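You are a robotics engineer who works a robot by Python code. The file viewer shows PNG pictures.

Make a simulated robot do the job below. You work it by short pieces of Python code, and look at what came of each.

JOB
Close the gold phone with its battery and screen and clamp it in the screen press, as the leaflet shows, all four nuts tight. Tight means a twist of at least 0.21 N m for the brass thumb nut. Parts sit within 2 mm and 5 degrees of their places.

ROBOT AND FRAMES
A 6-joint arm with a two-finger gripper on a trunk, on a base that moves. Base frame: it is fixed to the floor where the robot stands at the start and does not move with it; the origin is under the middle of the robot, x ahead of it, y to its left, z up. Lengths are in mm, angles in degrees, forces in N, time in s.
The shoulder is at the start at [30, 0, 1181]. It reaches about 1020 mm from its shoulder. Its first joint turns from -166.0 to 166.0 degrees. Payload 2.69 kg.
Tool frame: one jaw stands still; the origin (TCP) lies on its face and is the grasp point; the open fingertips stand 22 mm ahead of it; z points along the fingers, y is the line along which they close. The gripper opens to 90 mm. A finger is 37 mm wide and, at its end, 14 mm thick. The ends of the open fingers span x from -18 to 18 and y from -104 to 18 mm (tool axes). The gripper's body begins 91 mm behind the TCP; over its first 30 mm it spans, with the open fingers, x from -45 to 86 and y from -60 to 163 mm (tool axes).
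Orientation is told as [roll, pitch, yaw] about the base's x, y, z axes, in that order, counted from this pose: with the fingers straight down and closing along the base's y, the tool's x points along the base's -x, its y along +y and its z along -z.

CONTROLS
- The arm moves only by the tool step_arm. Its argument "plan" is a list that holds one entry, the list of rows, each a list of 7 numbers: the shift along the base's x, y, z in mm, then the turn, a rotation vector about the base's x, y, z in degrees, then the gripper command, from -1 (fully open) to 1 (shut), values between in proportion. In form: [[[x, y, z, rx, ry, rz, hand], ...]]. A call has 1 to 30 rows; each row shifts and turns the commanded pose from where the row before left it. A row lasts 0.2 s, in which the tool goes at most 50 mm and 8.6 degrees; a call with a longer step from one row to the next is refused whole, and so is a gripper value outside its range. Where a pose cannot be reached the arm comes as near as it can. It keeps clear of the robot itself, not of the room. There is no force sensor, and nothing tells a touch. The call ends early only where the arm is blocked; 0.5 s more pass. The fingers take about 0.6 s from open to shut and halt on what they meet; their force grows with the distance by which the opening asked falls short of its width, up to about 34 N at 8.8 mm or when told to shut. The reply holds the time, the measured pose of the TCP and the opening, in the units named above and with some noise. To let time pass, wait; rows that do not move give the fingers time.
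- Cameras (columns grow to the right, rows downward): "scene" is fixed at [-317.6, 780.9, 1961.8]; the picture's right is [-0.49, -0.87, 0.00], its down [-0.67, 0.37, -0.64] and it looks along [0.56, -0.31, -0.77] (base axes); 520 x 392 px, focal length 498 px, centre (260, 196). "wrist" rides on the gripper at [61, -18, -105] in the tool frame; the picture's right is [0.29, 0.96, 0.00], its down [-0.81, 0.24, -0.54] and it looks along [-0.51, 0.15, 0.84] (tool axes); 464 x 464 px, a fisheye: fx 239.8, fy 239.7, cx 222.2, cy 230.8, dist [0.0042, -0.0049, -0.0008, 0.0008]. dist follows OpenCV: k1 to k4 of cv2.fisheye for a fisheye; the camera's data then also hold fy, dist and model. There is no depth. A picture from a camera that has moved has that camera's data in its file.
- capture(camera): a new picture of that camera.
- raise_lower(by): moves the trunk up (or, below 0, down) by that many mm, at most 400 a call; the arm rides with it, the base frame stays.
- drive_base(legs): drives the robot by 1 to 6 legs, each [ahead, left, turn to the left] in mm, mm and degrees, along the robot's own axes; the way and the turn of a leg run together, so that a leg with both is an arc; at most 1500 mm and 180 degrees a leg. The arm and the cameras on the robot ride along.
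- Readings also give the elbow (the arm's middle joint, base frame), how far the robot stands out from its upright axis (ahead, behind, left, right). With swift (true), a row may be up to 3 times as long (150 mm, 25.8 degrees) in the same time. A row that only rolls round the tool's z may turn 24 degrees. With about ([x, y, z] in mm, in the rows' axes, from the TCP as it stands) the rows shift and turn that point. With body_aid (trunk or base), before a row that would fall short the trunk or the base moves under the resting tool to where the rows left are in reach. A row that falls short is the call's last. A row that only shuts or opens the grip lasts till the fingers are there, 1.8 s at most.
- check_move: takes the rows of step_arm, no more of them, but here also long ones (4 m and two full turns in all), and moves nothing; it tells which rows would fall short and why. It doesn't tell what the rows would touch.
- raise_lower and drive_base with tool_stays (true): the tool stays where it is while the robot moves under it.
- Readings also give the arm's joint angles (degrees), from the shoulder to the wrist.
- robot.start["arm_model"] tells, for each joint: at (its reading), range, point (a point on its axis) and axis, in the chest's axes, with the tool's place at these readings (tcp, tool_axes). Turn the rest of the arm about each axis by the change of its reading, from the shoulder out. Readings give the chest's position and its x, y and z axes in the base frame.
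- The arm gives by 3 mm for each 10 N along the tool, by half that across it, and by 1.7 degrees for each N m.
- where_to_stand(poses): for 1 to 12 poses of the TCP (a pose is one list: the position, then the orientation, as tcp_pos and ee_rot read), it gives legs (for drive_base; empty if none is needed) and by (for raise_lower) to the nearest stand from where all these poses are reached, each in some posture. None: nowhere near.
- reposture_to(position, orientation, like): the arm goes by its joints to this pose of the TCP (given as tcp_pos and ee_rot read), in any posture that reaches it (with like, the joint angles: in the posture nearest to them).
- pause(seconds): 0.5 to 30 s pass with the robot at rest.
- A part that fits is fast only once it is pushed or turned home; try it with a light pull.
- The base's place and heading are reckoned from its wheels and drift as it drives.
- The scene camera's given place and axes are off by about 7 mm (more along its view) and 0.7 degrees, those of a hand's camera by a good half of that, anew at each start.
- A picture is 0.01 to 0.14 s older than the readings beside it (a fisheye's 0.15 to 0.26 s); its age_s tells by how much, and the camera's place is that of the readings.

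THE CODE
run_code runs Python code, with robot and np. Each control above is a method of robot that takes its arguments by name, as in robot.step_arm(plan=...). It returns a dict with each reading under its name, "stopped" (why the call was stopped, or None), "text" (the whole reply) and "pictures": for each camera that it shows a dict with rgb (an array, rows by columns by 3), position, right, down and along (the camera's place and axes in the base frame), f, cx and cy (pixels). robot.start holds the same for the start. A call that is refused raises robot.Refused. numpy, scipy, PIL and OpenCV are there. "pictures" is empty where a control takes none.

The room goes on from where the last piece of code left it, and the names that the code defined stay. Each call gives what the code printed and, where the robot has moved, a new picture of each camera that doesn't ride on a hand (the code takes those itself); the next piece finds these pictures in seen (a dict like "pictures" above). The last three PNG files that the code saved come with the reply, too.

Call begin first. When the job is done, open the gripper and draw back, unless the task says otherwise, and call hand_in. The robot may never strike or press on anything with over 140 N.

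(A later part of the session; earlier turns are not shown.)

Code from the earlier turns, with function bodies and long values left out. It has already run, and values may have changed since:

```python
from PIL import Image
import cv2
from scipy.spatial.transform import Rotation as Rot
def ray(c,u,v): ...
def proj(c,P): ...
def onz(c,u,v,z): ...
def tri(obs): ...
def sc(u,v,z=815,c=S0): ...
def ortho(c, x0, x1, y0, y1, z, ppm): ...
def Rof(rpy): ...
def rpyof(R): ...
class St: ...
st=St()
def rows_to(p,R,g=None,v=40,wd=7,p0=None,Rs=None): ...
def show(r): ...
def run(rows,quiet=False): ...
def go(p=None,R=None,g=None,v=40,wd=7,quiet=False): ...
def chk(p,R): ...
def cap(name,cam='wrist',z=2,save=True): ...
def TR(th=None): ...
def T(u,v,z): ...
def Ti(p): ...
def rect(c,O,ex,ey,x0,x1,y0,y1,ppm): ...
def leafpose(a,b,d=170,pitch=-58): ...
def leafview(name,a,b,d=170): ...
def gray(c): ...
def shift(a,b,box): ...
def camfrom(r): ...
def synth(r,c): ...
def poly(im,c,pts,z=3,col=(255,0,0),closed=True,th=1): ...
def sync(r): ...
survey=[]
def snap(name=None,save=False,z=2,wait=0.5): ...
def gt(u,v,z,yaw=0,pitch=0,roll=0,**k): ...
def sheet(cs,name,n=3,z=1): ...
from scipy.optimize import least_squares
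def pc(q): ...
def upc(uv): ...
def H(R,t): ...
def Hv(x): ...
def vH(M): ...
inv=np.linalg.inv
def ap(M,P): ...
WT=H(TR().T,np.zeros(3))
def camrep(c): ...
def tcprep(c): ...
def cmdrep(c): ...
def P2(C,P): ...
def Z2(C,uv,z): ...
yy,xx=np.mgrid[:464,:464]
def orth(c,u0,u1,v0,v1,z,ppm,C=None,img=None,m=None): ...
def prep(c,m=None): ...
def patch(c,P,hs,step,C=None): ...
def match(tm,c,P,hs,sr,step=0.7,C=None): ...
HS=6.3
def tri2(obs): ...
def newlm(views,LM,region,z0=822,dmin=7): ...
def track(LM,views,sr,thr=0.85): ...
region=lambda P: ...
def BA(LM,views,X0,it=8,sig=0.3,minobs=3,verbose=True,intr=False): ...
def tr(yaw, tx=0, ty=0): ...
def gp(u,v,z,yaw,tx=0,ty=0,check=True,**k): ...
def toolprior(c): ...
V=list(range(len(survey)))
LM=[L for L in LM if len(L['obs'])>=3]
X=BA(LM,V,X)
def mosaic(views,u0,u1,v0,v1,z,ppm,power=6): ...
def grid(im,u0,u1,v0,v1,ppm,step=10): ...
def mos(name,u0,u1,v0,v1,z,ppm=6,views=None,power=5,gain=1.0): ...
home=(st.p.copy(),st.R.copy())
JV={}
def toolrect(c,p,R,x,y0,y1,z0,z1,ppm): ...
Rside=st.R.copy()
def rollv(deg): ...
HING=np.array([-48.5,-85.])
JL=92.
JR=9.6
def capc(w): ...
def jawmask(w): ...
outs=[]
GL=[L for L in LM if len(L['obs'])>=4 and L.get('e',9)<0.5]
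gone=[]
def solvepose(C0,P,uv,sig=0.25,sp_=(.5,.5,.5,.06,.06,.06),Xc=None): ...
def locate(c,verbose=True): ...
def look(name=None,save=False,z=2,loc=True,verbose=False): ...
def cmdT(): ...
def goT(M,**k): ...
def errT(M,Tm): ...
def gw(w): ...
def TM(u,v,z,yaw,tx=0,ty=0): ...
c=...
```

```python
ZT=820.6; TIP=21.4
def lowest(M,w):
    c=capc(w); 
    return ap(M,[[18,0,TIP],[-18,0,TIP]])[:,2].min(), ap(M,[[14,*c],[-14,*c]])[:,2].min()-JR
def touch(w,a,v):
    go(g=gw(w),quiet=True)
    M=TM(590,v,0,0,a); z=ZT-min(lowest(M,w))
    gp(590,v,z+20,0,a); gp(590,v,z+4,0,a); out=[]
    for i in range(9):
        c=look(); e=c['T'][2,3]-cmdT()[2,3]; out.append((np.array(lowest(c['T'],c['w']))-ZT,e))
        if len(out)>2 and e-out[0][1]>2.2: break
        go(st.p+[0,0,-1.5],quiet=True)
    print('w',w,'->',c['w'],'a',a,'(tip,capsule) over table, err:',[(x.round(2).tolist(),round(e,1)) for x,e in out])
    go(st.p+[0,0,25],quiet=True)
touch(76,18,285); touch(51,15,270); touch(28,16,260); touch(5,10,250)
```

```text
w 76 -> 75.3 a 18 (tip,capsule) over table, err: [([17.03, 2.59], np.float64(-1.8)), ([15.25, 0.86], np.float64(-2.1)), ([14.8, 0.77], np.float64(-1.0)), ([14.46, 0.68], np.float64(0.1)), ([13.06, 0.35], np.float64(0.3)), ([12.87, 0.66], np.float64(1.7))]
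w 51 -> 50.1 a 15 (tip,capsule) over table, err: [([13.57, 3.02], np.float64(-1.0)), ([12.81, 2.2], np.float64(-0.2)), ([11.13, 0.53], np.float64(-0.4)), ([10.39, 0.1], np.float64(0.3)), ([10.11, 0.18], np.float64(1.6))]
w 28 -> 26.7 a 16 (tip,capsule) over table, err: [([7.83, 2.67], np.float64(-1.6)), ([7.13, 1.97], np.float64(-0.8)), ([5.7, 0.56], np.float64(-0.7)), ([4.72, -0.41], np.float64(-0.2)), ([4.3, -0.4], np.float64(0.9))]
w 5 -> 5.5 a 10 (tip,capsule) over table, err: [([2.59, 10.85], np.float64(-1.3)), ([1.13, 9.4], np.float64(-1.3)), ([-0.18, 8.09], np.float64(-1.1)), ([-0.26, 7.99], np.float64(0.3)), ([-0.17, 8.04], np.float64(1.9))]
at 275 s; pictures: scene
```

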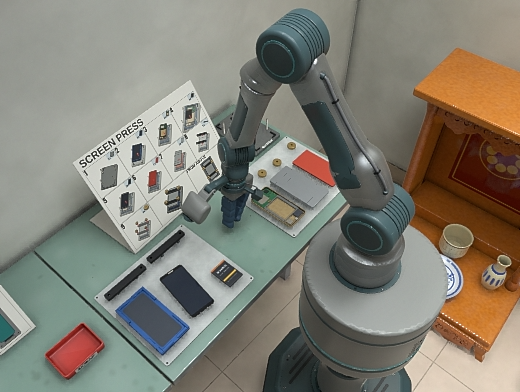

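```python
HING=np.array([-50,-85.1])
def limg(c):
    if 'lg' not in c: c['lg']=np.sqrt(cv2.GaussianBlur(c['rgb'].astype(np.float32),(0,0),0.5).clip(1,None)/255.)*255
    return c['lg']
def findedge(c,uv,n,r,thr=3,pol=None,colw=None):
    s=np.arange(-r-1,r+1.01,0.25)
    t=np.c_[-n[:,1],n[:,0]]; im=limg(c); prof=0
    for k in(-1,0,1):
        q=(uv[:,None]+s[None,:,None]*n[:,None]+k*t[:,None]).astype(np.float32)
        prof=prof+cv2.remap(im,q[...,0],q[...,1],cv2.INTER_CUBIC)/3
    ok=cv2.remap(c['m'],q[...,0],q[...,1],cv2.INTER_NEAREST).min(1)>0
    g=(prof[:,4:]-prof[:,:-4]); s2=s[2:-2]
    if colw is not None: g=np.maximum(g@np.array(colw,np.float32),0)
    else: g=np.linalg.norm(g,axis=2)/1.73
    pk=(g[:,1:-1]>=g[:,:-2])&(g[:,1:-1]>g[:,2:])
    sc_=np.where(pk,g[:,1:-1]*np.exp(-0.5*(s2[1:-1]/(r*0.9))**2),0); j=sc_.argmax(1)+1; i=np.arange(len(uv))
    a,b,d=g[i,j-1],g[i,j],g[i,j+1]; o=s2[j]+0.25*0.5*(a-d)/np.minimum(a-2*b+d,-1e-6)
    ok&=(sc_.max(1)>0)&(b>thr)
    return o,ok
def seg(a,b,nrm,step=3):
    a=np.array(a,float);b=np.array(b,float); n=max(2,int(np.linalg.norm(b-a)/step))
    P=a+(b-a)*((np.arange(n)+.5)/n)[:,None]; return P,np.tile((b-a)/np.linalg.norm(b-a),(n,1)),np.tile(np.array(nrm,float),(n,1))
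def cat(ls): return tuple(np.concatenate(x) for x in zip(*ls))
def rectm(L,W,cr=4,nl=40,nw=20,z=0):
    out=[]
    for sg in(1,-1):
        out.append((np.c_[np.linspace(-1,1,nl)*(L/2-cr),np.full(nl,sg*W/2),np.full(nl,z)],np.tile([1.,0,0],(nl,1)),np.tile([0,sg,0.],(nl,1))))
        out.append((np.c_[np.full(nw,sg*L/2),np.linspace(-1,1,nw)*(W/2-cr),np.full(nw,z)],np.tile([0,1.,0],(nw,1)),np.tile([sg,0,0.],(nw,1))))
    return cat(out)
def circm(r,n=36,c=(0,0,0),inward=False):
    a=np.linspace(0,2*np.pi,n,endpoint=False); N=np.c_[np.cos(a),np.sin(a),0*a]
    return np.array(c)+r*N,np.c_[-N[:,1],N[:,0],0*a],-N if inward else N
def xf(M,m): return ap(M,m[0]),m[1]@M[:3,:3].T,m[2]@M[:3,:3].T
def PM(u,v,z,yaw=0,tx=0,ty=0): return H(Rot.from_rotvec([tx,ty,0],degrees=True).as_matrix()@Rot.from_euler('z',yaw,degrees=True).as_matrix(),[u,v,z])
def efit(model,x0,views,rs=(4,2.5,1.5),sil=0.02,prior=None,colw=None,thr=3,Dmax=270,verbose=True,Cs=None,vis=None):
    x=np.array(x0,float); xp=x.copy()
    for r in rs:
        P,Tn,N=model(x); data=[]
        for k,c in enumerate(views):
            C=c['C'] if Cs is None else Cs[k]; d=C[:3,3]-P; D=np.linalg.norm(d,axis=1)
            uv=P2(C,P); t=P2(C,P+0.1*Tn)-uv; t/=np.linalg.norm(t,axis=1,keepdims=True); n=np.c_[-t[:,1],t[:,0]]
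            n*=np.sign(((P2(C,P+0.1*N)-uv)*n).sum(1)+1e-12)[:,None]
            sel=(D<Dmax)&(d[:,2]/D>0.5)&((d*N).sum(1)/D<sil)&(uv.min(1)>4)&(uv.max(1)<459)
            if vis is not None: sel&=vis(c,P,uv)
            if sel.sum()<3: continue
            idx=np.where(sel)[0]; o,ok=findedge(c,uv[idx],n[idx],r,thr,colw=colw); idx=idx[ok]
            if len(idx): data.append((C,idx,uv[idx]+o[ok,None]*n[idx],n[idx],c))
        def f(x):
            P=model(x)[0]; e=np.concatenate([((P2(C,P[i])-q)*n).sum(1) for C,i,q,n,_ in data])/0.25
            e=np.sign(e)*np.sqrt(4*np.log1p(e*e/4))
            return e if prior is None else np.r_[e,(x-xp)/np.array(prior)]
        o=least_squares(f,x); x=o.x
    P=model(x)[0]; e=np.concatenate([((P2(C,P[i])-q)*n).sum(1) for C,i,q,n,_ in data])
    sd=np.sqrt(np.diag(np.linalg.pinv(o.jac.T@o.jac)))
    if verbose: print(x,'n',len(e),'views',len(data),'mad %.2f'%np.median(abs(e)),'sd',sd)
    efit.data=data; efit.sd=sd; efit.e=e
    return x
SV=[survey[i] for i in V]
def rfit(name,x0,cr=4,views=None,**k):
    print(name,end=' '); return efit(lambda x: xf(PM(*x[:4]),rectm(x[4],x[5],cr)),x0,views or SV,**k)
G={}
G['press']=rfit('press',[814,-72.7,833.8,0,197,130],8)
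G['mould']=rfit('mould top',[538.7,587.3,844.5,0,171,89],3,colw=(1,0,-1))
G['mat']=rfit('mould mat',[538.7,587,841.7,0,147,67],8,colw=(-1,0,1),sil=1)
G['phone']=rfit('phone',[528.4,111,840.6,0,154,75],10)
G['plate']=rfit('plate',[528,10.5,841.5,0,161,78],4)
G['pad']=rfit('pad',[528,-93,838,0,155,73],4,colw=(-1,1,0))
G['batt']=rfit('batt',[487.5,373,837.8,0,65,51],3)
G['screen']=rfit('screen',[535,472,835.8,-7,150,71],10)
G['bar1']=rfit('bar1',[670.5,414,843.7,0,20,126],3)
G['bar2']=rfit('bar2',[671,561,843.7,0,20,126],3)
mos('o',445,625,335,530,836.8,gain=1.4); mos('p',650,695,340,640,843.7,5,gain=1.8); mos('q',620,680,-140,140,839.6,5)
```

```text
press [813.84 -72.74 834.17  -0.13 196.79 129.94] n 529 views 8 mad 0.15 sd [0.02 0.02 0.07 0.02 0.07 0.06]
mould top [538.92 587.19 843.97  -0.22 169.71  89.08] n 745 views 15 mad 0.36 sd [0.03 0.02 0.07 0.01 0.08 0.05]
mould mat [538.63 587.2  841.35  -0.26 147.09  67.26] n 1242 views 17 mad 0.15 sd [0.01 0.01 0.02 0.01 0.03 0.02]
phone [528.03 111.13 839.93  -0.25 150.62  71.04] n 1863 views 27 mad 0.16 sd [0.01 0.01 0.03 0.01 0.03 0.02]
plate [527.73  11.35 841.36  -0.27 163.78  82.07] n 911 views 24 mad 0.15 sd [0.01 0.01 0.03 0.01 0.03 0.04]
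pad [527.41 -91.57 837.56  -0.32 155.61  75.62] n 511 views 15 mad 0.13 sd [0.02 0.01 0.04 0.02 0.05 0.04]
batt [487.24 372.56 837.08  -0.31  65.7   50.06] n 791 views 16 mad 0.12 sd [0.02 0.01 0.03 0.03 0.05 0.03]
screen [534.63 475.06 835.31  -8.34 149.25  69.56] n 1060 views 19 mad 0.15 sd [0.02 0.01 0.03 0.02 0.04 0.03]
bar1 [672.1  417.31 843.08  -0.21  19.29 125.16] n 648 views 15 mad 0.14 sd [0.02 0.01 0.05 0.03 0.05 0.04]
bar2 [669.71 560.46 842.34  -0.2   19.69 125.9 ] n 688 views 13 mad 0.07 sd [0.02 0.01 0.06 0.03 0.05 0.05]
at 275 s; pictures: o.png, p.png, q.png
```

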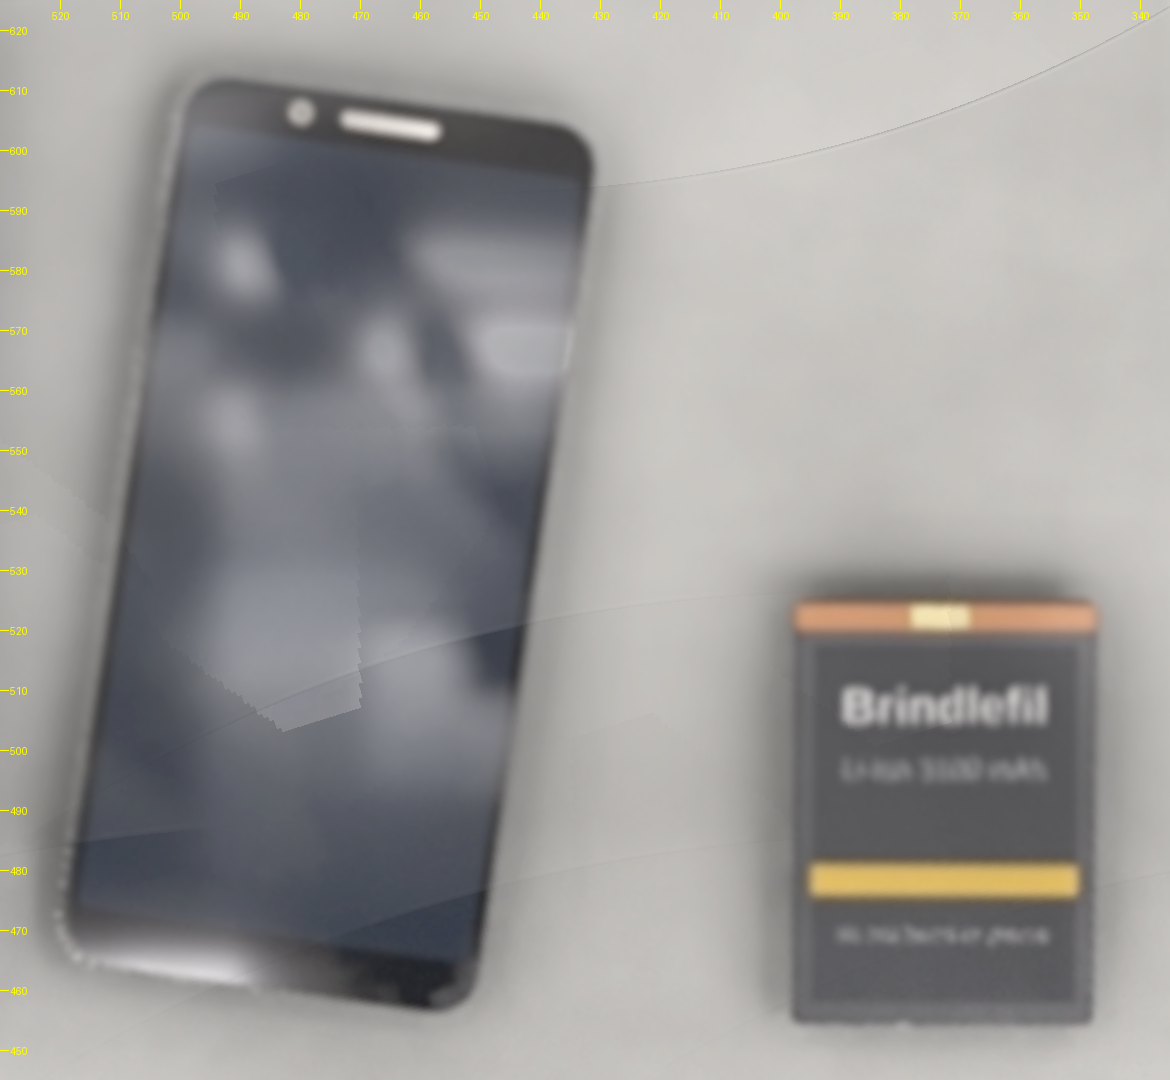

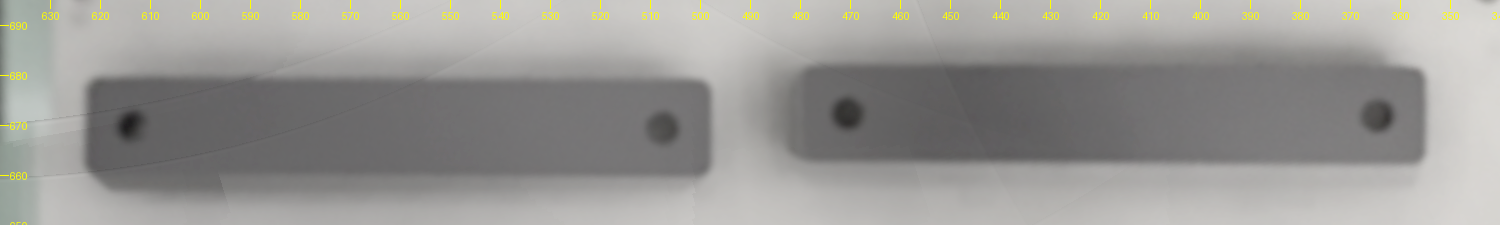

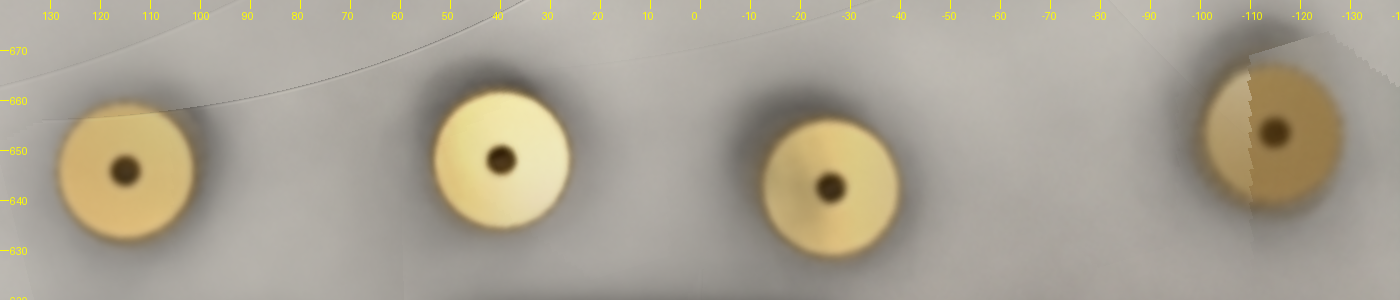

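```python
PV=[c for c in SV if c['C'][0,3]>660 and c['C'][1,3]<60]
print(len(PV))
def Lm(Li,Wi,t,z=0):
    o=[]
    for a in(1,-1):
        for b in(1,-1):
            o+=[seg([a*(Li/2-1.5),b*Wi/2,z],[a*(Li/2-17),b*Wi/2,z],[0,-b,0],1.99),seg([a*Li/2,b*(Wi/2-1.5),z],[a*Li/2,b*(Wi/2-12),z],[-a,0,0],1.9),
                seg([a*(Li/2+2),b*(Wi/2+t),z],[a*(Li/2-17),b*(Wi/2+t),z],[0,b,0],1.99),seg([a*(Li/2+t),b*(Wi/2+2),z],[a*(Li/2+t),b*(Wi/2-12),z],[a,0,0],1.9)]
    return cat(o)
G['L']=efit(lambda x: xf(PM(*x[:4]),Lm(*x[4:7])),[813.9,-72.7,836.7,-0.13,173,91,4.3],PV,colw=(.33,.33,.33),rs=(2.5,1.5,1.5))
# studs: side silhouettes
def studside(c,x,zs):
    d=c['C'][:2,3]-x[:2]; D=np.linalg.norm(d); d/=D; n=np.array([-d[1],d[0]])
    return [np.c_[np.tile(x[:2]+s*n*x[2],(len(zs),1)),zs] for s in(1,-1)]
outs=[]
for k in (26,27,28,29,30,31,32,1,21):
    c=survey[k]; im=cv2.resize(c['rgb'],None,fx=4,fy=4,interpolation=cv2.INTER_CUBIC)
    for a in(1,-1):
        for b in(1,-1):
            p=ap(PM(*G['press'][:4]),[a*48.4,b*53.1,0])
            for z in(834,880):
                uv=(P2(c['C'],circm(3,c=(p[0],p[1],z))[0])+.5)*4-.5; cv2.polylines(im,[np.round(uv*16).astype(np.int32)],True,(255,0,0),1,cv2.LINE_AA,4)
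    u0=(P2(c['C'],[814,-72,850])*4).astype(int); im=cv2.copyMakeBorder(im,400,400,400,400,0); outs.append(im[u0[1]+0:u0[1]+800,u0[0]:u0[0]+800])
sheet([outs[i] for i in(2,3,4,6,7,8)],'o',3,0.8)
MV=[c for c in SV if c['C'][1,3]>440]
def pocket(Li,Wi):
    o=[]
    for a in(1,-1):
        for b in(1,-1):
            o+=[seg([a*(Li/2-3),b*Wi/2,0],[a*(Li/2-42),b*Wi/2,0],[0,-b,0],1.99),seg([a*Li/2,b*(Wi/2-3),0],[a*Li/2,b*(Wi/2-28),0],[-a,0,0],1.9)]
    return cat(o)
c=survey[V[-1]]; Image.fromarray(cv2.resize(c['rgb'][30:310,80:290],None,fx=5,fy=5,interpolation=cv2.INTER_CUBIC)).save('p.png')
```

```text
11
[814.36 -72.68 838.34  -0.06 174.35  92.05   3.38] n 343 views 9 mad 0.20 sd [0.03 0.02 0.08 0.01 0.09 0.08 0.06]
at 275 s; pictures: o.png, p.png
```

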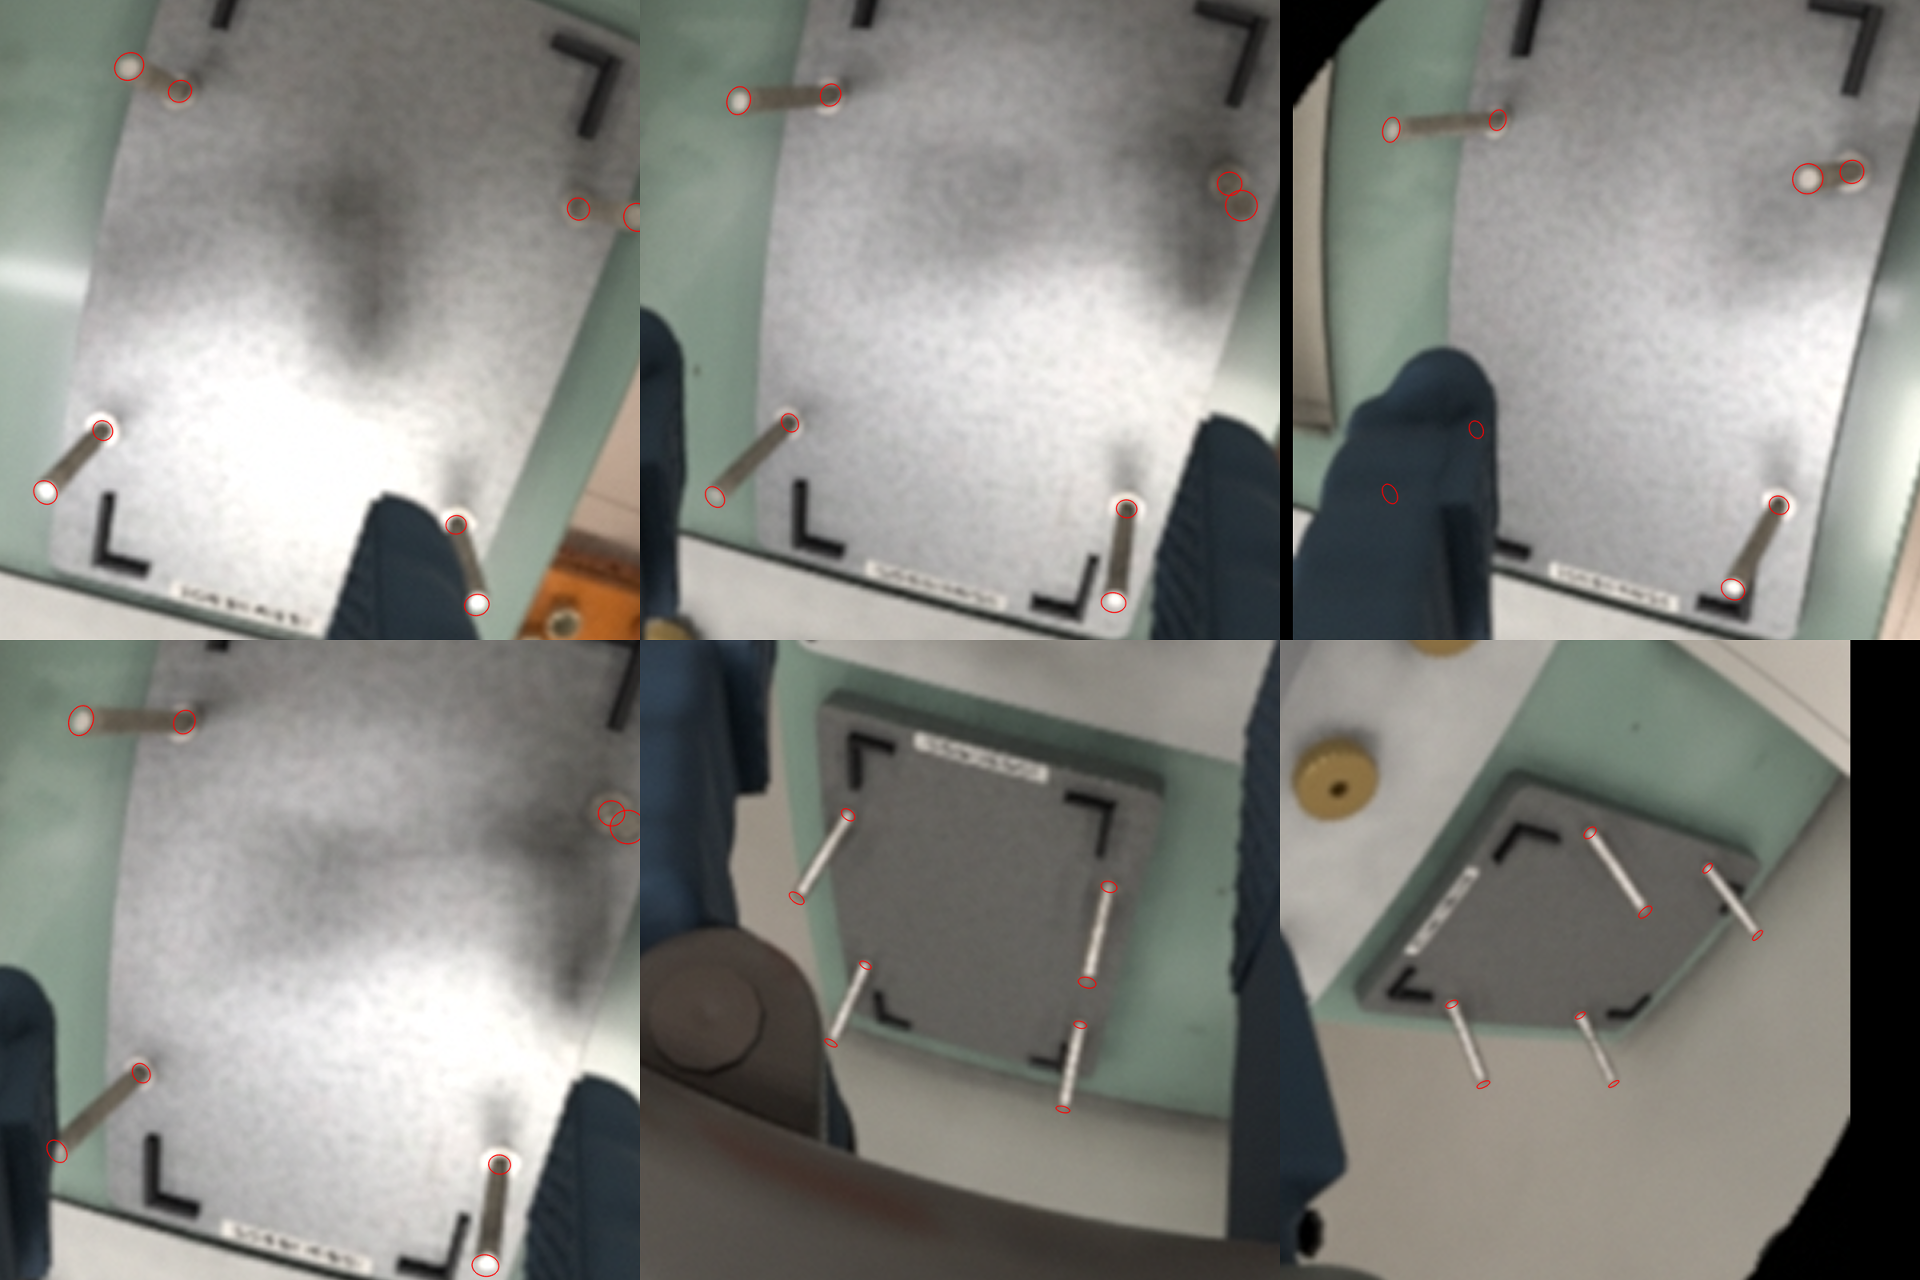

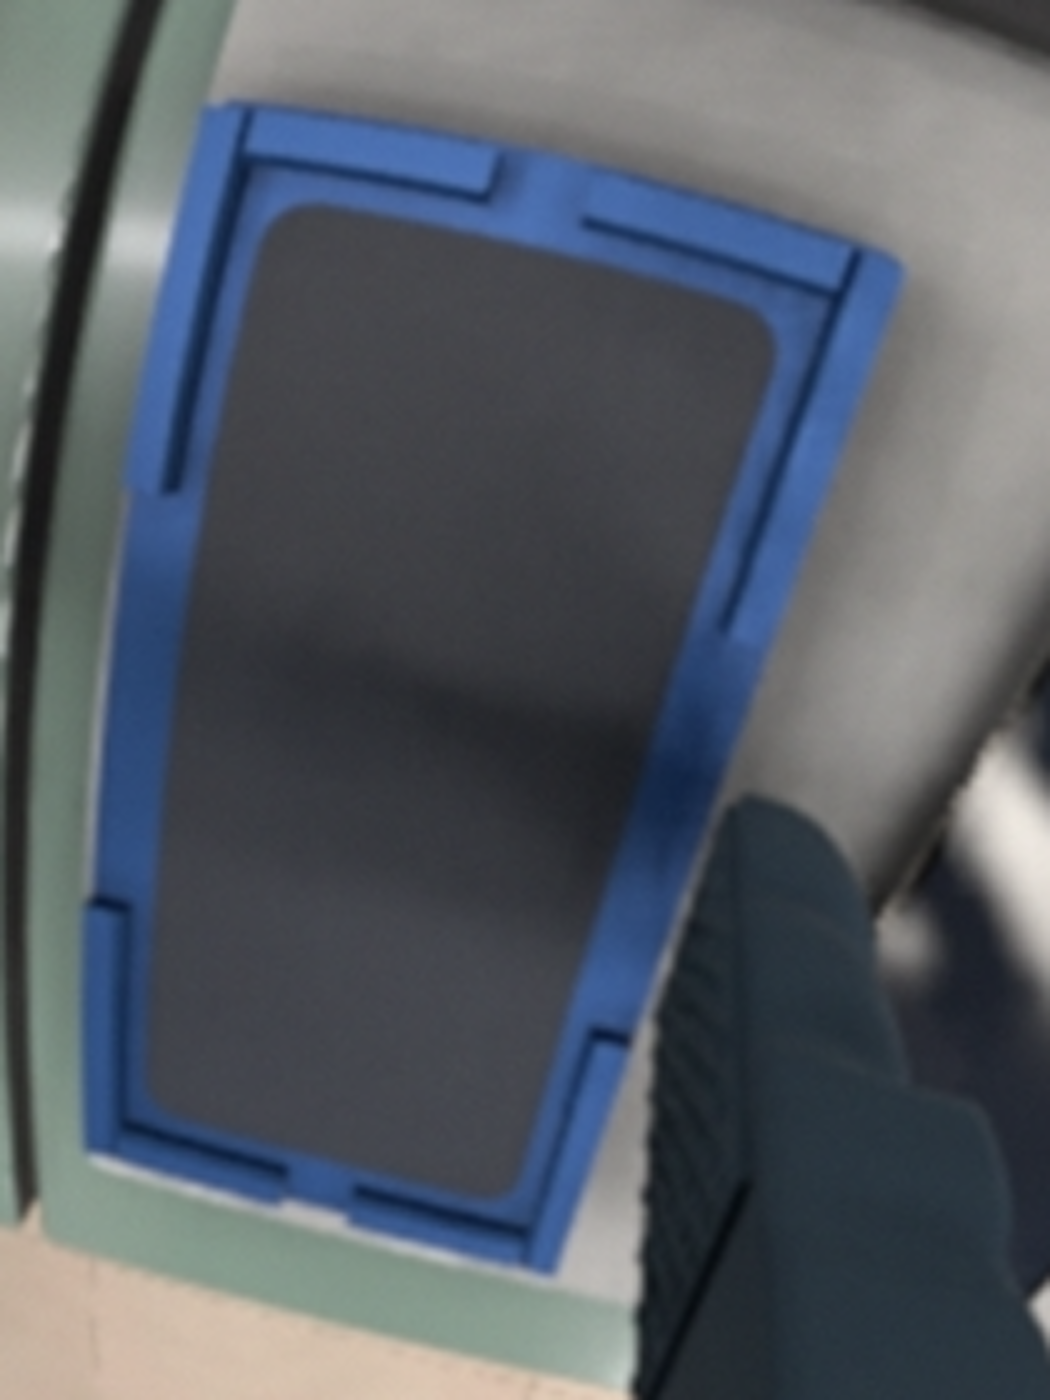

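```python
def graspT(W,d,hc,gap=0.0,x=0.0,side=-1):
    """tool pose in the part's frame (origin: centre of top face, x along the length). side=-1: fixed jaw at -y.
    d: fixed tip below top edge, hc: capsule centre above top edge, gap: fixed face to edge"""
    def eq(p):
        a,w=p; c=capc(w); zf=TIP-d/np.cos(a)
        Y=c[0]*np.cos(a)+(c[1]-zf)*np.sin(a); h=c[0]*np.sin(a)-(c[1]-zf)*np.cos(a)
        return [h-hc,Y+W+np.sqrt(JR**2-max(hc,0)**2)]
    a,w=least_squares(eq,[0.1,W]).x
    y=np.array([0,side*np.cos(a),np.sin(a)]); z=np.array([0,side*np.sin(a),-np.cos(a)]); R=np.array([np.cross(y,z),y,z]).T
    e=np.array([x,side*(W/2+gap),0]); return H(R,e-z*(TIP-d/np.cos(a))),np.degrees(a),w
def up(M,dz,du=0,dv=0): return H(np.eye(3),[du,dv,dz])@M
def corr(M,e): return H(Rot.from_rotvec(e[3:],degrees=True).as_matrix()@M[:3,:3],M[:3,3]+e[:3])
def path(Ms,g=None,v=40,wd=7):
    rows=[];p0=st.p;Rs=st.R
    for M in Ms:
        B=inv(WT)@M; rows+=rows_to(B[:3,3],B[:3,:3],g,v,wd,p0,Rs); p0=B[:3,3];Rs=B[:3,:3]
    return run(rows,True)
Pm=PM(538.7,587.2,841.2,-0.24)
Gm,a,wq=graspT(89,7,1.0,gap=1.2); print(a,wq)
gp(590,300,930,0,g=-1); gp(560,450,930,90); gp(540,540,920,180)
Tg=Pm@Gm
goT(up(Tg,25))
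for i in range(8):
    path([up(Tg,30),up(Tg,25)],v=5); c=look(verbose=(i==0)); print(errT(c['T'],cmdT()),c['w'])
Image.fromarray(c['rgb']).resize((928,928),Image.LANCZOS).save('o.png')
```

```text
11.11878269958151 86.9051398372911
  loc n 31 med 0.19 dx [-0.3   0.29 -0.5 ]
[ 0.33 -2.28 -2.69  0.02 -0.13  0.52] 90.0
[-0.12 -2.3  -2.03  0.04 -0.16  0.51] 90.0
[ 0.19 -1.74 -2.07  0.04 -0.08  0.51] 90.0
[ 0.46 -1.16 -1.07  0.06 -0.13  0.5 ] 90.0
[ 0.96 -1.4  -2.84 -0.   -0.17  0.52] 90.0
[ 0.79 -1.09 -3.03  0.   -0.15  0.51] 90.0
[ 1.26 -1.63 -2.74 -0.   -0.16  0.53] 90.0
[ 0.76 -0.46 -1.81  0.06 -0.13  0.52] 90.0
at 294 s; pictures: scene, o.png
```

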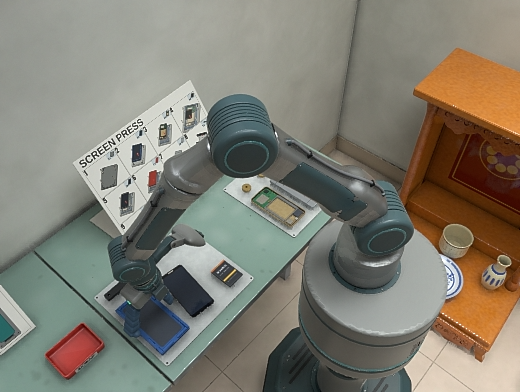

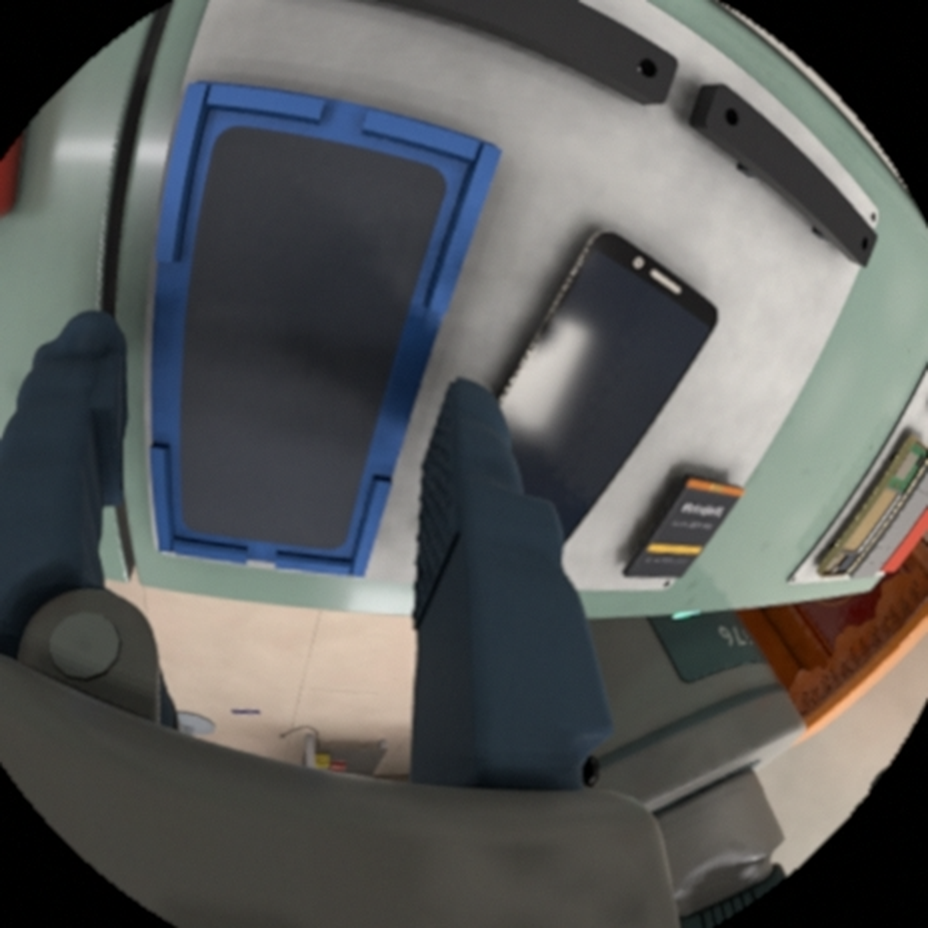

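```python
def moveb(M,b,g=None,v=10,wig=1.5):
    Mc=corr(M,-b); d=np.linalg.norm(Mc[:3,3]-cmdT()[:3,3])
    return path(([up(cmdT(),wig)] if d<0.9 and wig else [])+[Mc],g=g,v=v)
def servo(M,tol=(.5,.35,.5),rt=0.15,n=14,meas=None,verbose=True,wig=1.5,v=10):
    tol=np.r_[tol,rt,rt,rt]
    for i in range(n):
        moveb(M,st.b,wig=wig,v=v); c=look(); Tm=c['T'] if meas is None else meas(c)
        e=errT(Tm,M); st.b=st.b+(0.85 if abs(e[:3]).max()>1.2 else 0.5)*(errT(Tm,cmdT())-st.b)
        if (abs(e)<tol).all(): break
    if verbose: print('servo it',i+1,'err',e,'bias',st.b,'w',c['w'])
    return c
def pic(c,name='o',box=None,z=2,ms=(),gain=1.0):
    x0,y0,x1,y1=box or (0,0,464,464)
    im=cv2.resize(c['rgb'][y0:y1,x0:x1],None,fx=z,fy=z,interpolation=cv2.INTER_CUBIC)
    if gain!=1: im=(255*(im/255.)**(1/gain)).astype(np.uint8)
    for k,m in enumerate(ms):
        P=m[0] if isinstance(m,tuple) else m
        for q in (P2(c['C'],P)+.5-[x0,y0])*z-.5: cv2.circle(im,tuple(np.round(q*16).astype(int)),14,[(255,0,0),(0,255,0),(255,255,0),(0,255,255)][k%4],-1,cv2.LINE_AA,4)
    if name: Image.fromarray(im).save(name+'.png')
    return im
st.b=np.array([.7,-1.2,-2.2,.03,-.14,.52])
c=servo(up(Tg,9),tol=(.8,.4,.6))
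moveb(up(Tg,0),st.b,v=4); c=look(); print(errT(c['T'],Tg))
pic(c,'o',(0,0,330,330),4,[xf(Pm,rectm(170,89))])
```

```text
servo it 1 err [-0.6   0.03 -0.48 -0.01 -0.07 -0.03] bias [ 0.4  -1.19 -2.44  0.03 -0.18  0.51] w 90.0
[ 0.06 -0.71  2.29 -0.02 -0.12  0.03]
at 297 s; pictures: scene, o.png
```

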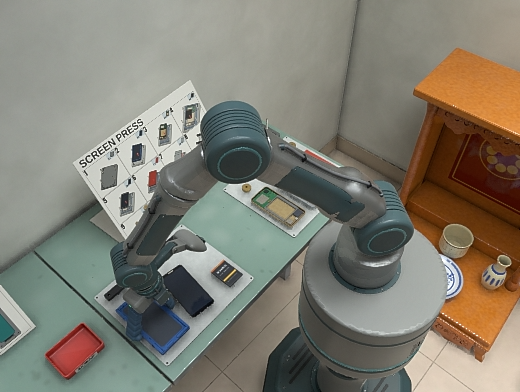

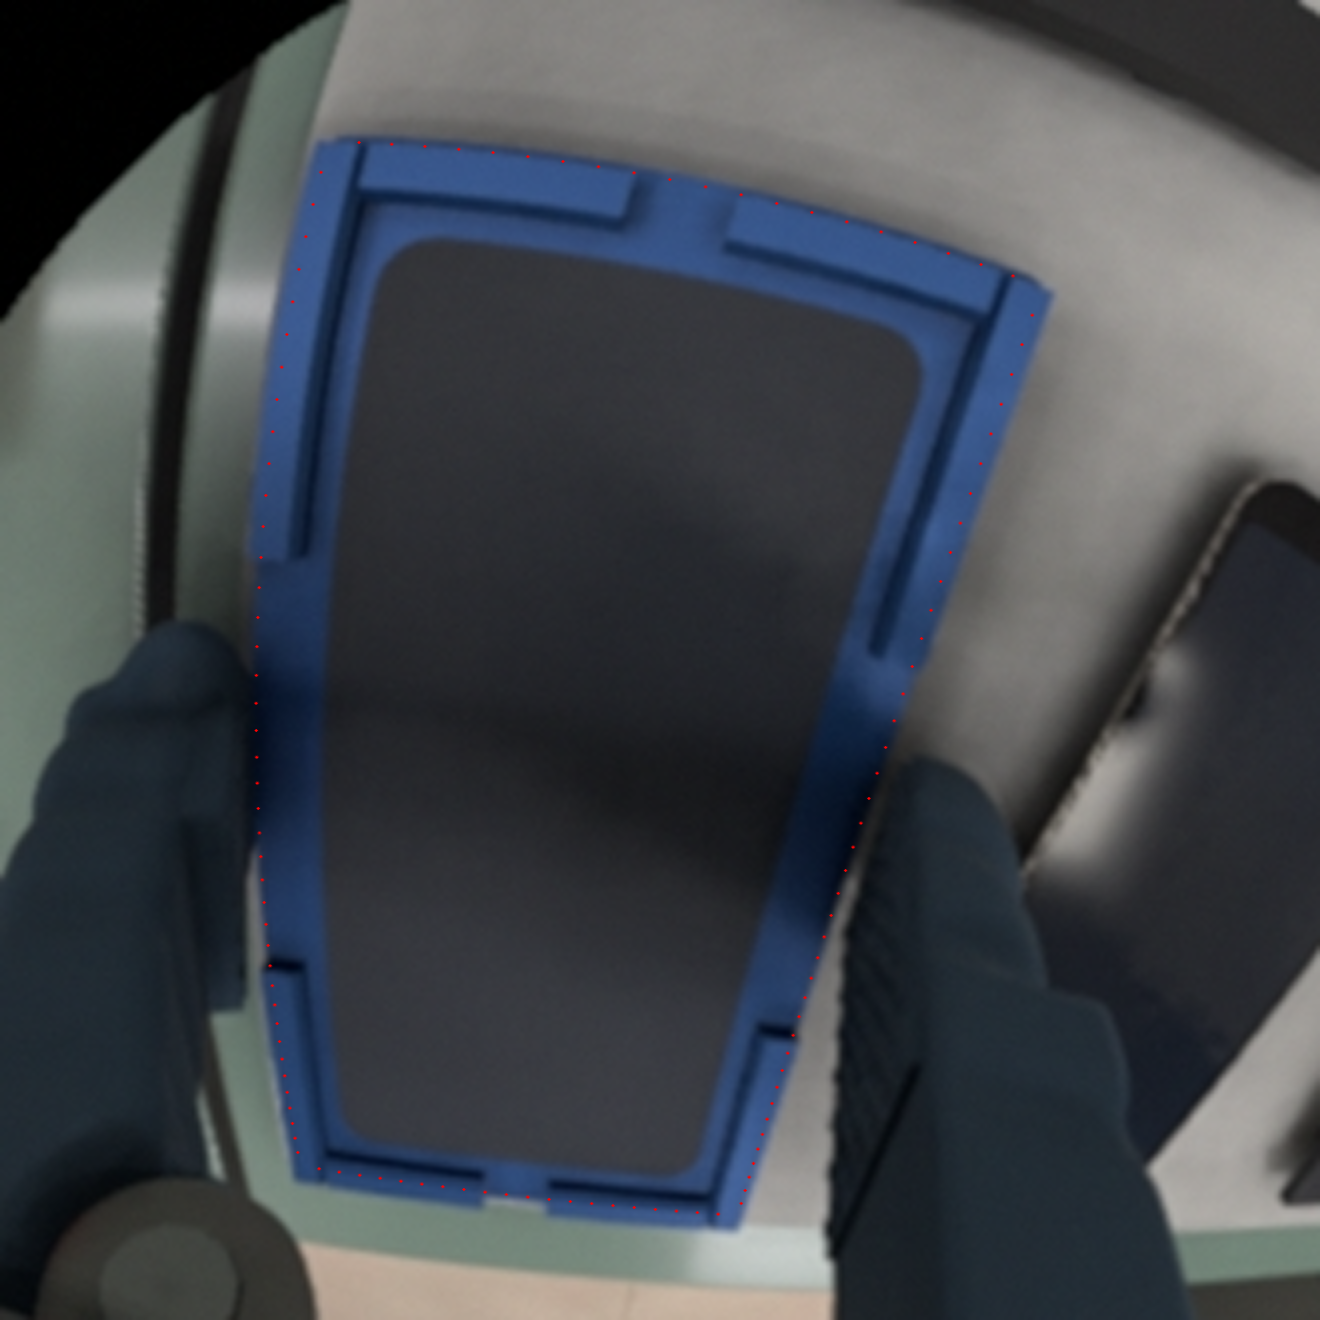

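```python
Tg=Pm@graspT(89,7,1.0,gap=0.5)[0]
st.b[2]=-1.5
c=servo(Tg,tol=(.8,.45,.5),n=6)
print(lowest(c['T'],c['w']))
print(efit(lambda x: xf(PM(*x),rectm(147.09,67.26,8)),[538.63,587.2,841.35,-.26],[c],colw=(-1,0,1),sil=1))
```

```text
servo it 6 err [-0.37 -0.22 -0.04 -0.13 -0.03 -0.  ] bias [-0.19 -2.37 -1.3   0.05 -0.29  0.47] w 90.0
(np.float64(834.1632083065715), np.float64(833.5991584994104))
[538.68 587.21 841.95  -0.45] n 120 views 1 mad 0.11 sd [0.03 0.02 0.04 0.03]
[538.68 587.21 841.95  -0.45]
at 304 s; pictures: scene
```

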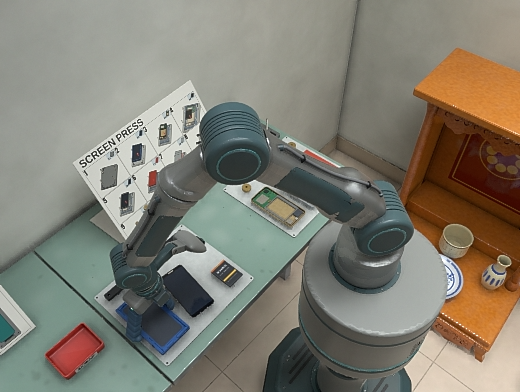

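```python
def grip(w,n=2): return run([[0,0,0,0,0,0,gw(w)]]*n,True)
def held(c,model,Mh,verbose=True,prior=(3,3,3,3,3,3),**k):
    """pose of a held part in the tool frame; Mh: guess"""
    Tt=c['T']
    x=efit(lambda x: xf(Tt@Mh@Hv(x),model),np.zeros(6),[c],prior=prior,verbose=False,**k)
    M=Mh@Hv(x)
    if verbose: print('  held d',x,'n',len(efit.e),'mad %.2f'%np.median(abs(efit.e)),'sd',efit.sd)
    return M
def pose6(M): 
    e=Rot.from_matrix(M[:3,:3]).as_euler('xyz',degrees=True); return np.r_[M[:3,3],e]
mat=rectm(147.09,67.26,8); mk=dict(colw=(-1,0,1),sil=1)
Pmat=PM(538.63,587.2,841.35,-.26)
Mh=held(c,mat,inv(c['T'])@Pmat,**mk); print(pose6(c['T']@Mh))
grip(85.5); c=look(); Mh=held(c,mat,Mh,**mk); print(c['w'],pose6(c['T']@Mh),errT(c['T'],Tg))
grip(80.5); c=look(); Mh=held(c,mat,Mh,**mk); print(c['w'],pose6(c['T']@Mh),errT(c['T'],Tg))
gone.append((445,632,535,640))
path([up(cmdT(),15)],v=4); c=look(); Mh=held(c,mat,Mh,**mk); print(c['w'],pose6(c['T']@Mh),errT(c['T'],Tg))
robot.pause(seconds=3); c=look(); Mh=held(c,mat,Mh,**mk); print(c['w'],pose6(c['T']@Mh),errT(c['T'],Tg))
pic(c,'o',(0,0,330,330),3,[xf(c['T']@Mh,mat)])
```

```text
held d [ 0.03 -0.03  0.63  0.31 -0.08 -0.19] n 120 mad 0.13 sd [0.03 0.04 0.05 0.21 0.05 0.03]
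[538.66 587.17 841.98   0.31  -0.08  -0.45]
  held d [-0.05 -0.4   0.51  0.16 -0.18  0.06] n 120 mad 0.13 sd [0.03 0.04 0.05 0.21 0.05 0.03]
88.4 [538.79 587.15 842.15   0.34  -0.16  -0.4 ] [-0.17  0.19 -0.28 -0.26  0.07 -0.01]
  held d [-0.04 -0.1  -0.13 -0.3   0.09 -0.02] n 120 mad 0.13 sd [0.03 0.04 0.05 0.21 0.05 0.03]
88.0 [538.51 587.15 842.15   0.15  -0.02  -0.41] [-0.39  0.27 -0.22 -0.15  0.12  0.  ]
  held d [ 0.05 -0.03  0.06  0.1  -0.02  0.02] n 120 mad 0.14 sd [0.03 0.04 0.05 0.22 0.05 0.03]
88.0 [539.7  587.41 858.46   0.37   0.01  -0.3 ] [ 0.82  0.53 15.94 -0.03  0.17  0.09]
  held d [-0.02 -0.01  0.01  0.09 -0.02 -0.04] n 120 mad 0.14 sd [0.03 0.04 0.05 0.21 0.05 0.03]
88.0 [539.7  587.41 858.47   0.47  -0.01  -0.34] [ 0.85  0.54 15.93 -0.02  0.17  0.09]
at 312 s; pictures: scene, o.png
```

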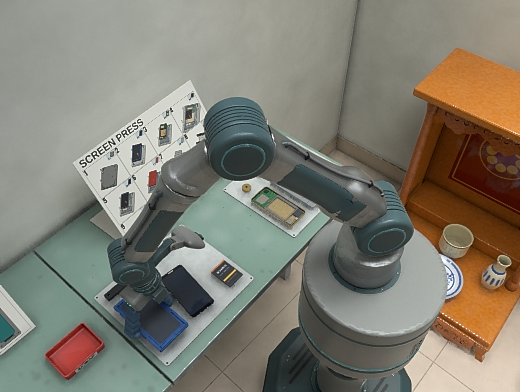

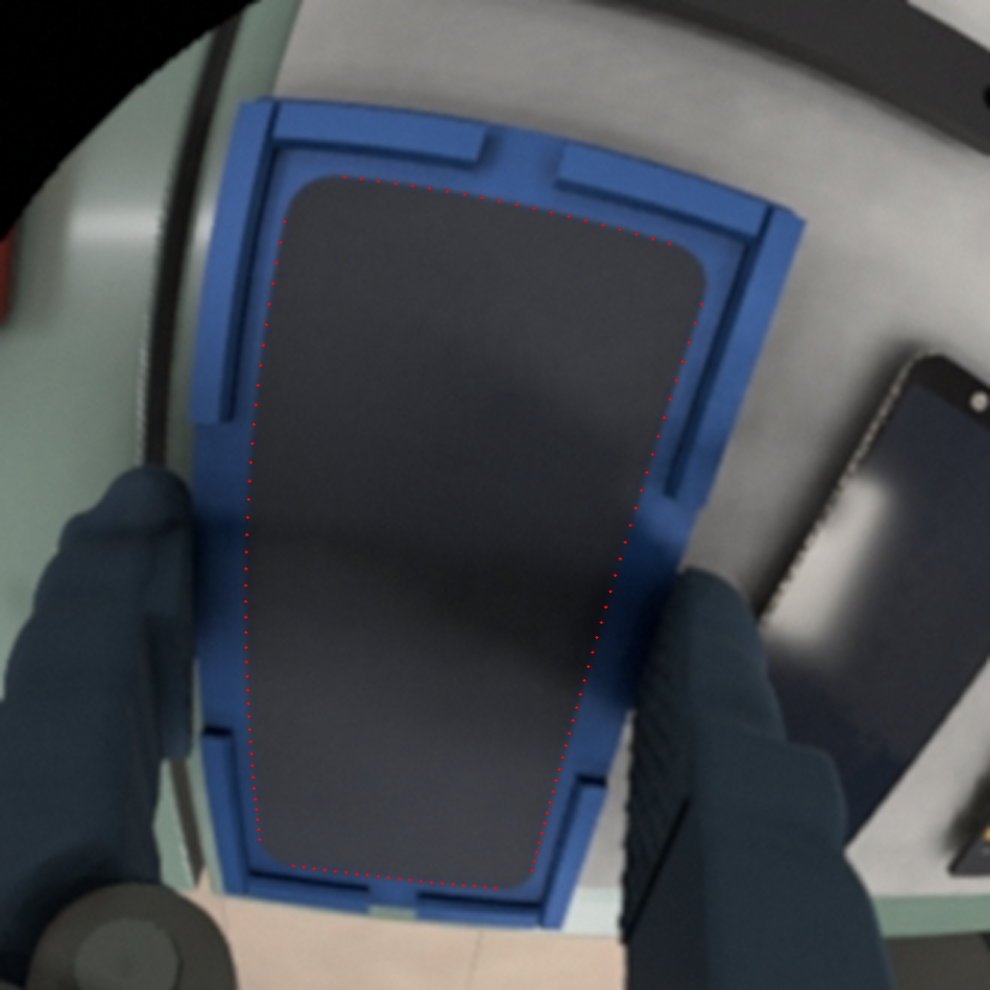

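```python
def chkT(Ms):
    rows=[];p0=st.p;Rs=st.R
    for M in Ms:
        B=inv(WT)@M; rows+=rows_to(B[:3,3],B[:3,:3],None,100,20,p0,Rs); p0=B[:3,3];Rs=B[:3,:3]
    t=robot.check_move(plan=[rows])['text']
    if 'every row' not in t: print(t); raise RuntimeError('check')
def carry(Ps,Mh,v=25,wd=6):
    Ms=[P@inv(Mh) for P in Ps]; chkT(Ms); return path(Ms,v=v,wd=wd)
def spin(z=950): return [PM(570,480,z,-45),PM(590,330,z,-135),PM(600,200,z,-225),PM(620,60,z,-315),PM(660,-72,z,-360)]
carry([PM(540,587,950)],Mh,v=15)
carry(spin(),Mh); c=look(verbose=True); Mh=held(c,mat,Mh,**mk); print(c['q'],pose6(c['T']@Mh))
carry([PM(814,-72.7,915,-.1)],Mh,v=20); c=look(verbose=True); Mh=held(c,mat,Mh,**mk); print(c['q'],pose6(c['T']@Mh))
Ppress=PM(813.84,-72.74,834.17,-0.1)
pressm=xf(Ppress,rectm(196.8,129.94,8))
STUD=np.array([ap(Ppress,[a*48.4,b*53.1,0]) for a in(1,-1) for b in(1,-1)])
pic(c,'o',None,3,[xf(c['T']@Mh,mat),pressm])
```

```text
loc n 2 med 0.73 dx [ 0.01  0.11 -0.  ]
  held d [ 0.07 -0.06 -0.13 -0.23 -0.03 -0.01] n 120 mad 0.11 sd [0.03 0.04 0.05 0.2  0.05 0.03]
[27.8, 28.8, 0.0, 109.0, -16.8, 37.5, 164.2] [660.81 -72.59 949.49  -0.21  -0.26   0.42]
  loc: none
  held d [ 0.02  0.01 -0.02  0.06 -0.01  0.01] n 120 mad 0.10 sd [0.03 0.04 0.05 0.2  0.05 0.03]
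[21.8, 47.9, 0.0, 79.0, -13.8, 49.2, 166.2] [815.58 -75.03 912.8    0.07  -0.29   0.28]
at 332 s; pictures: scene, o.png
```

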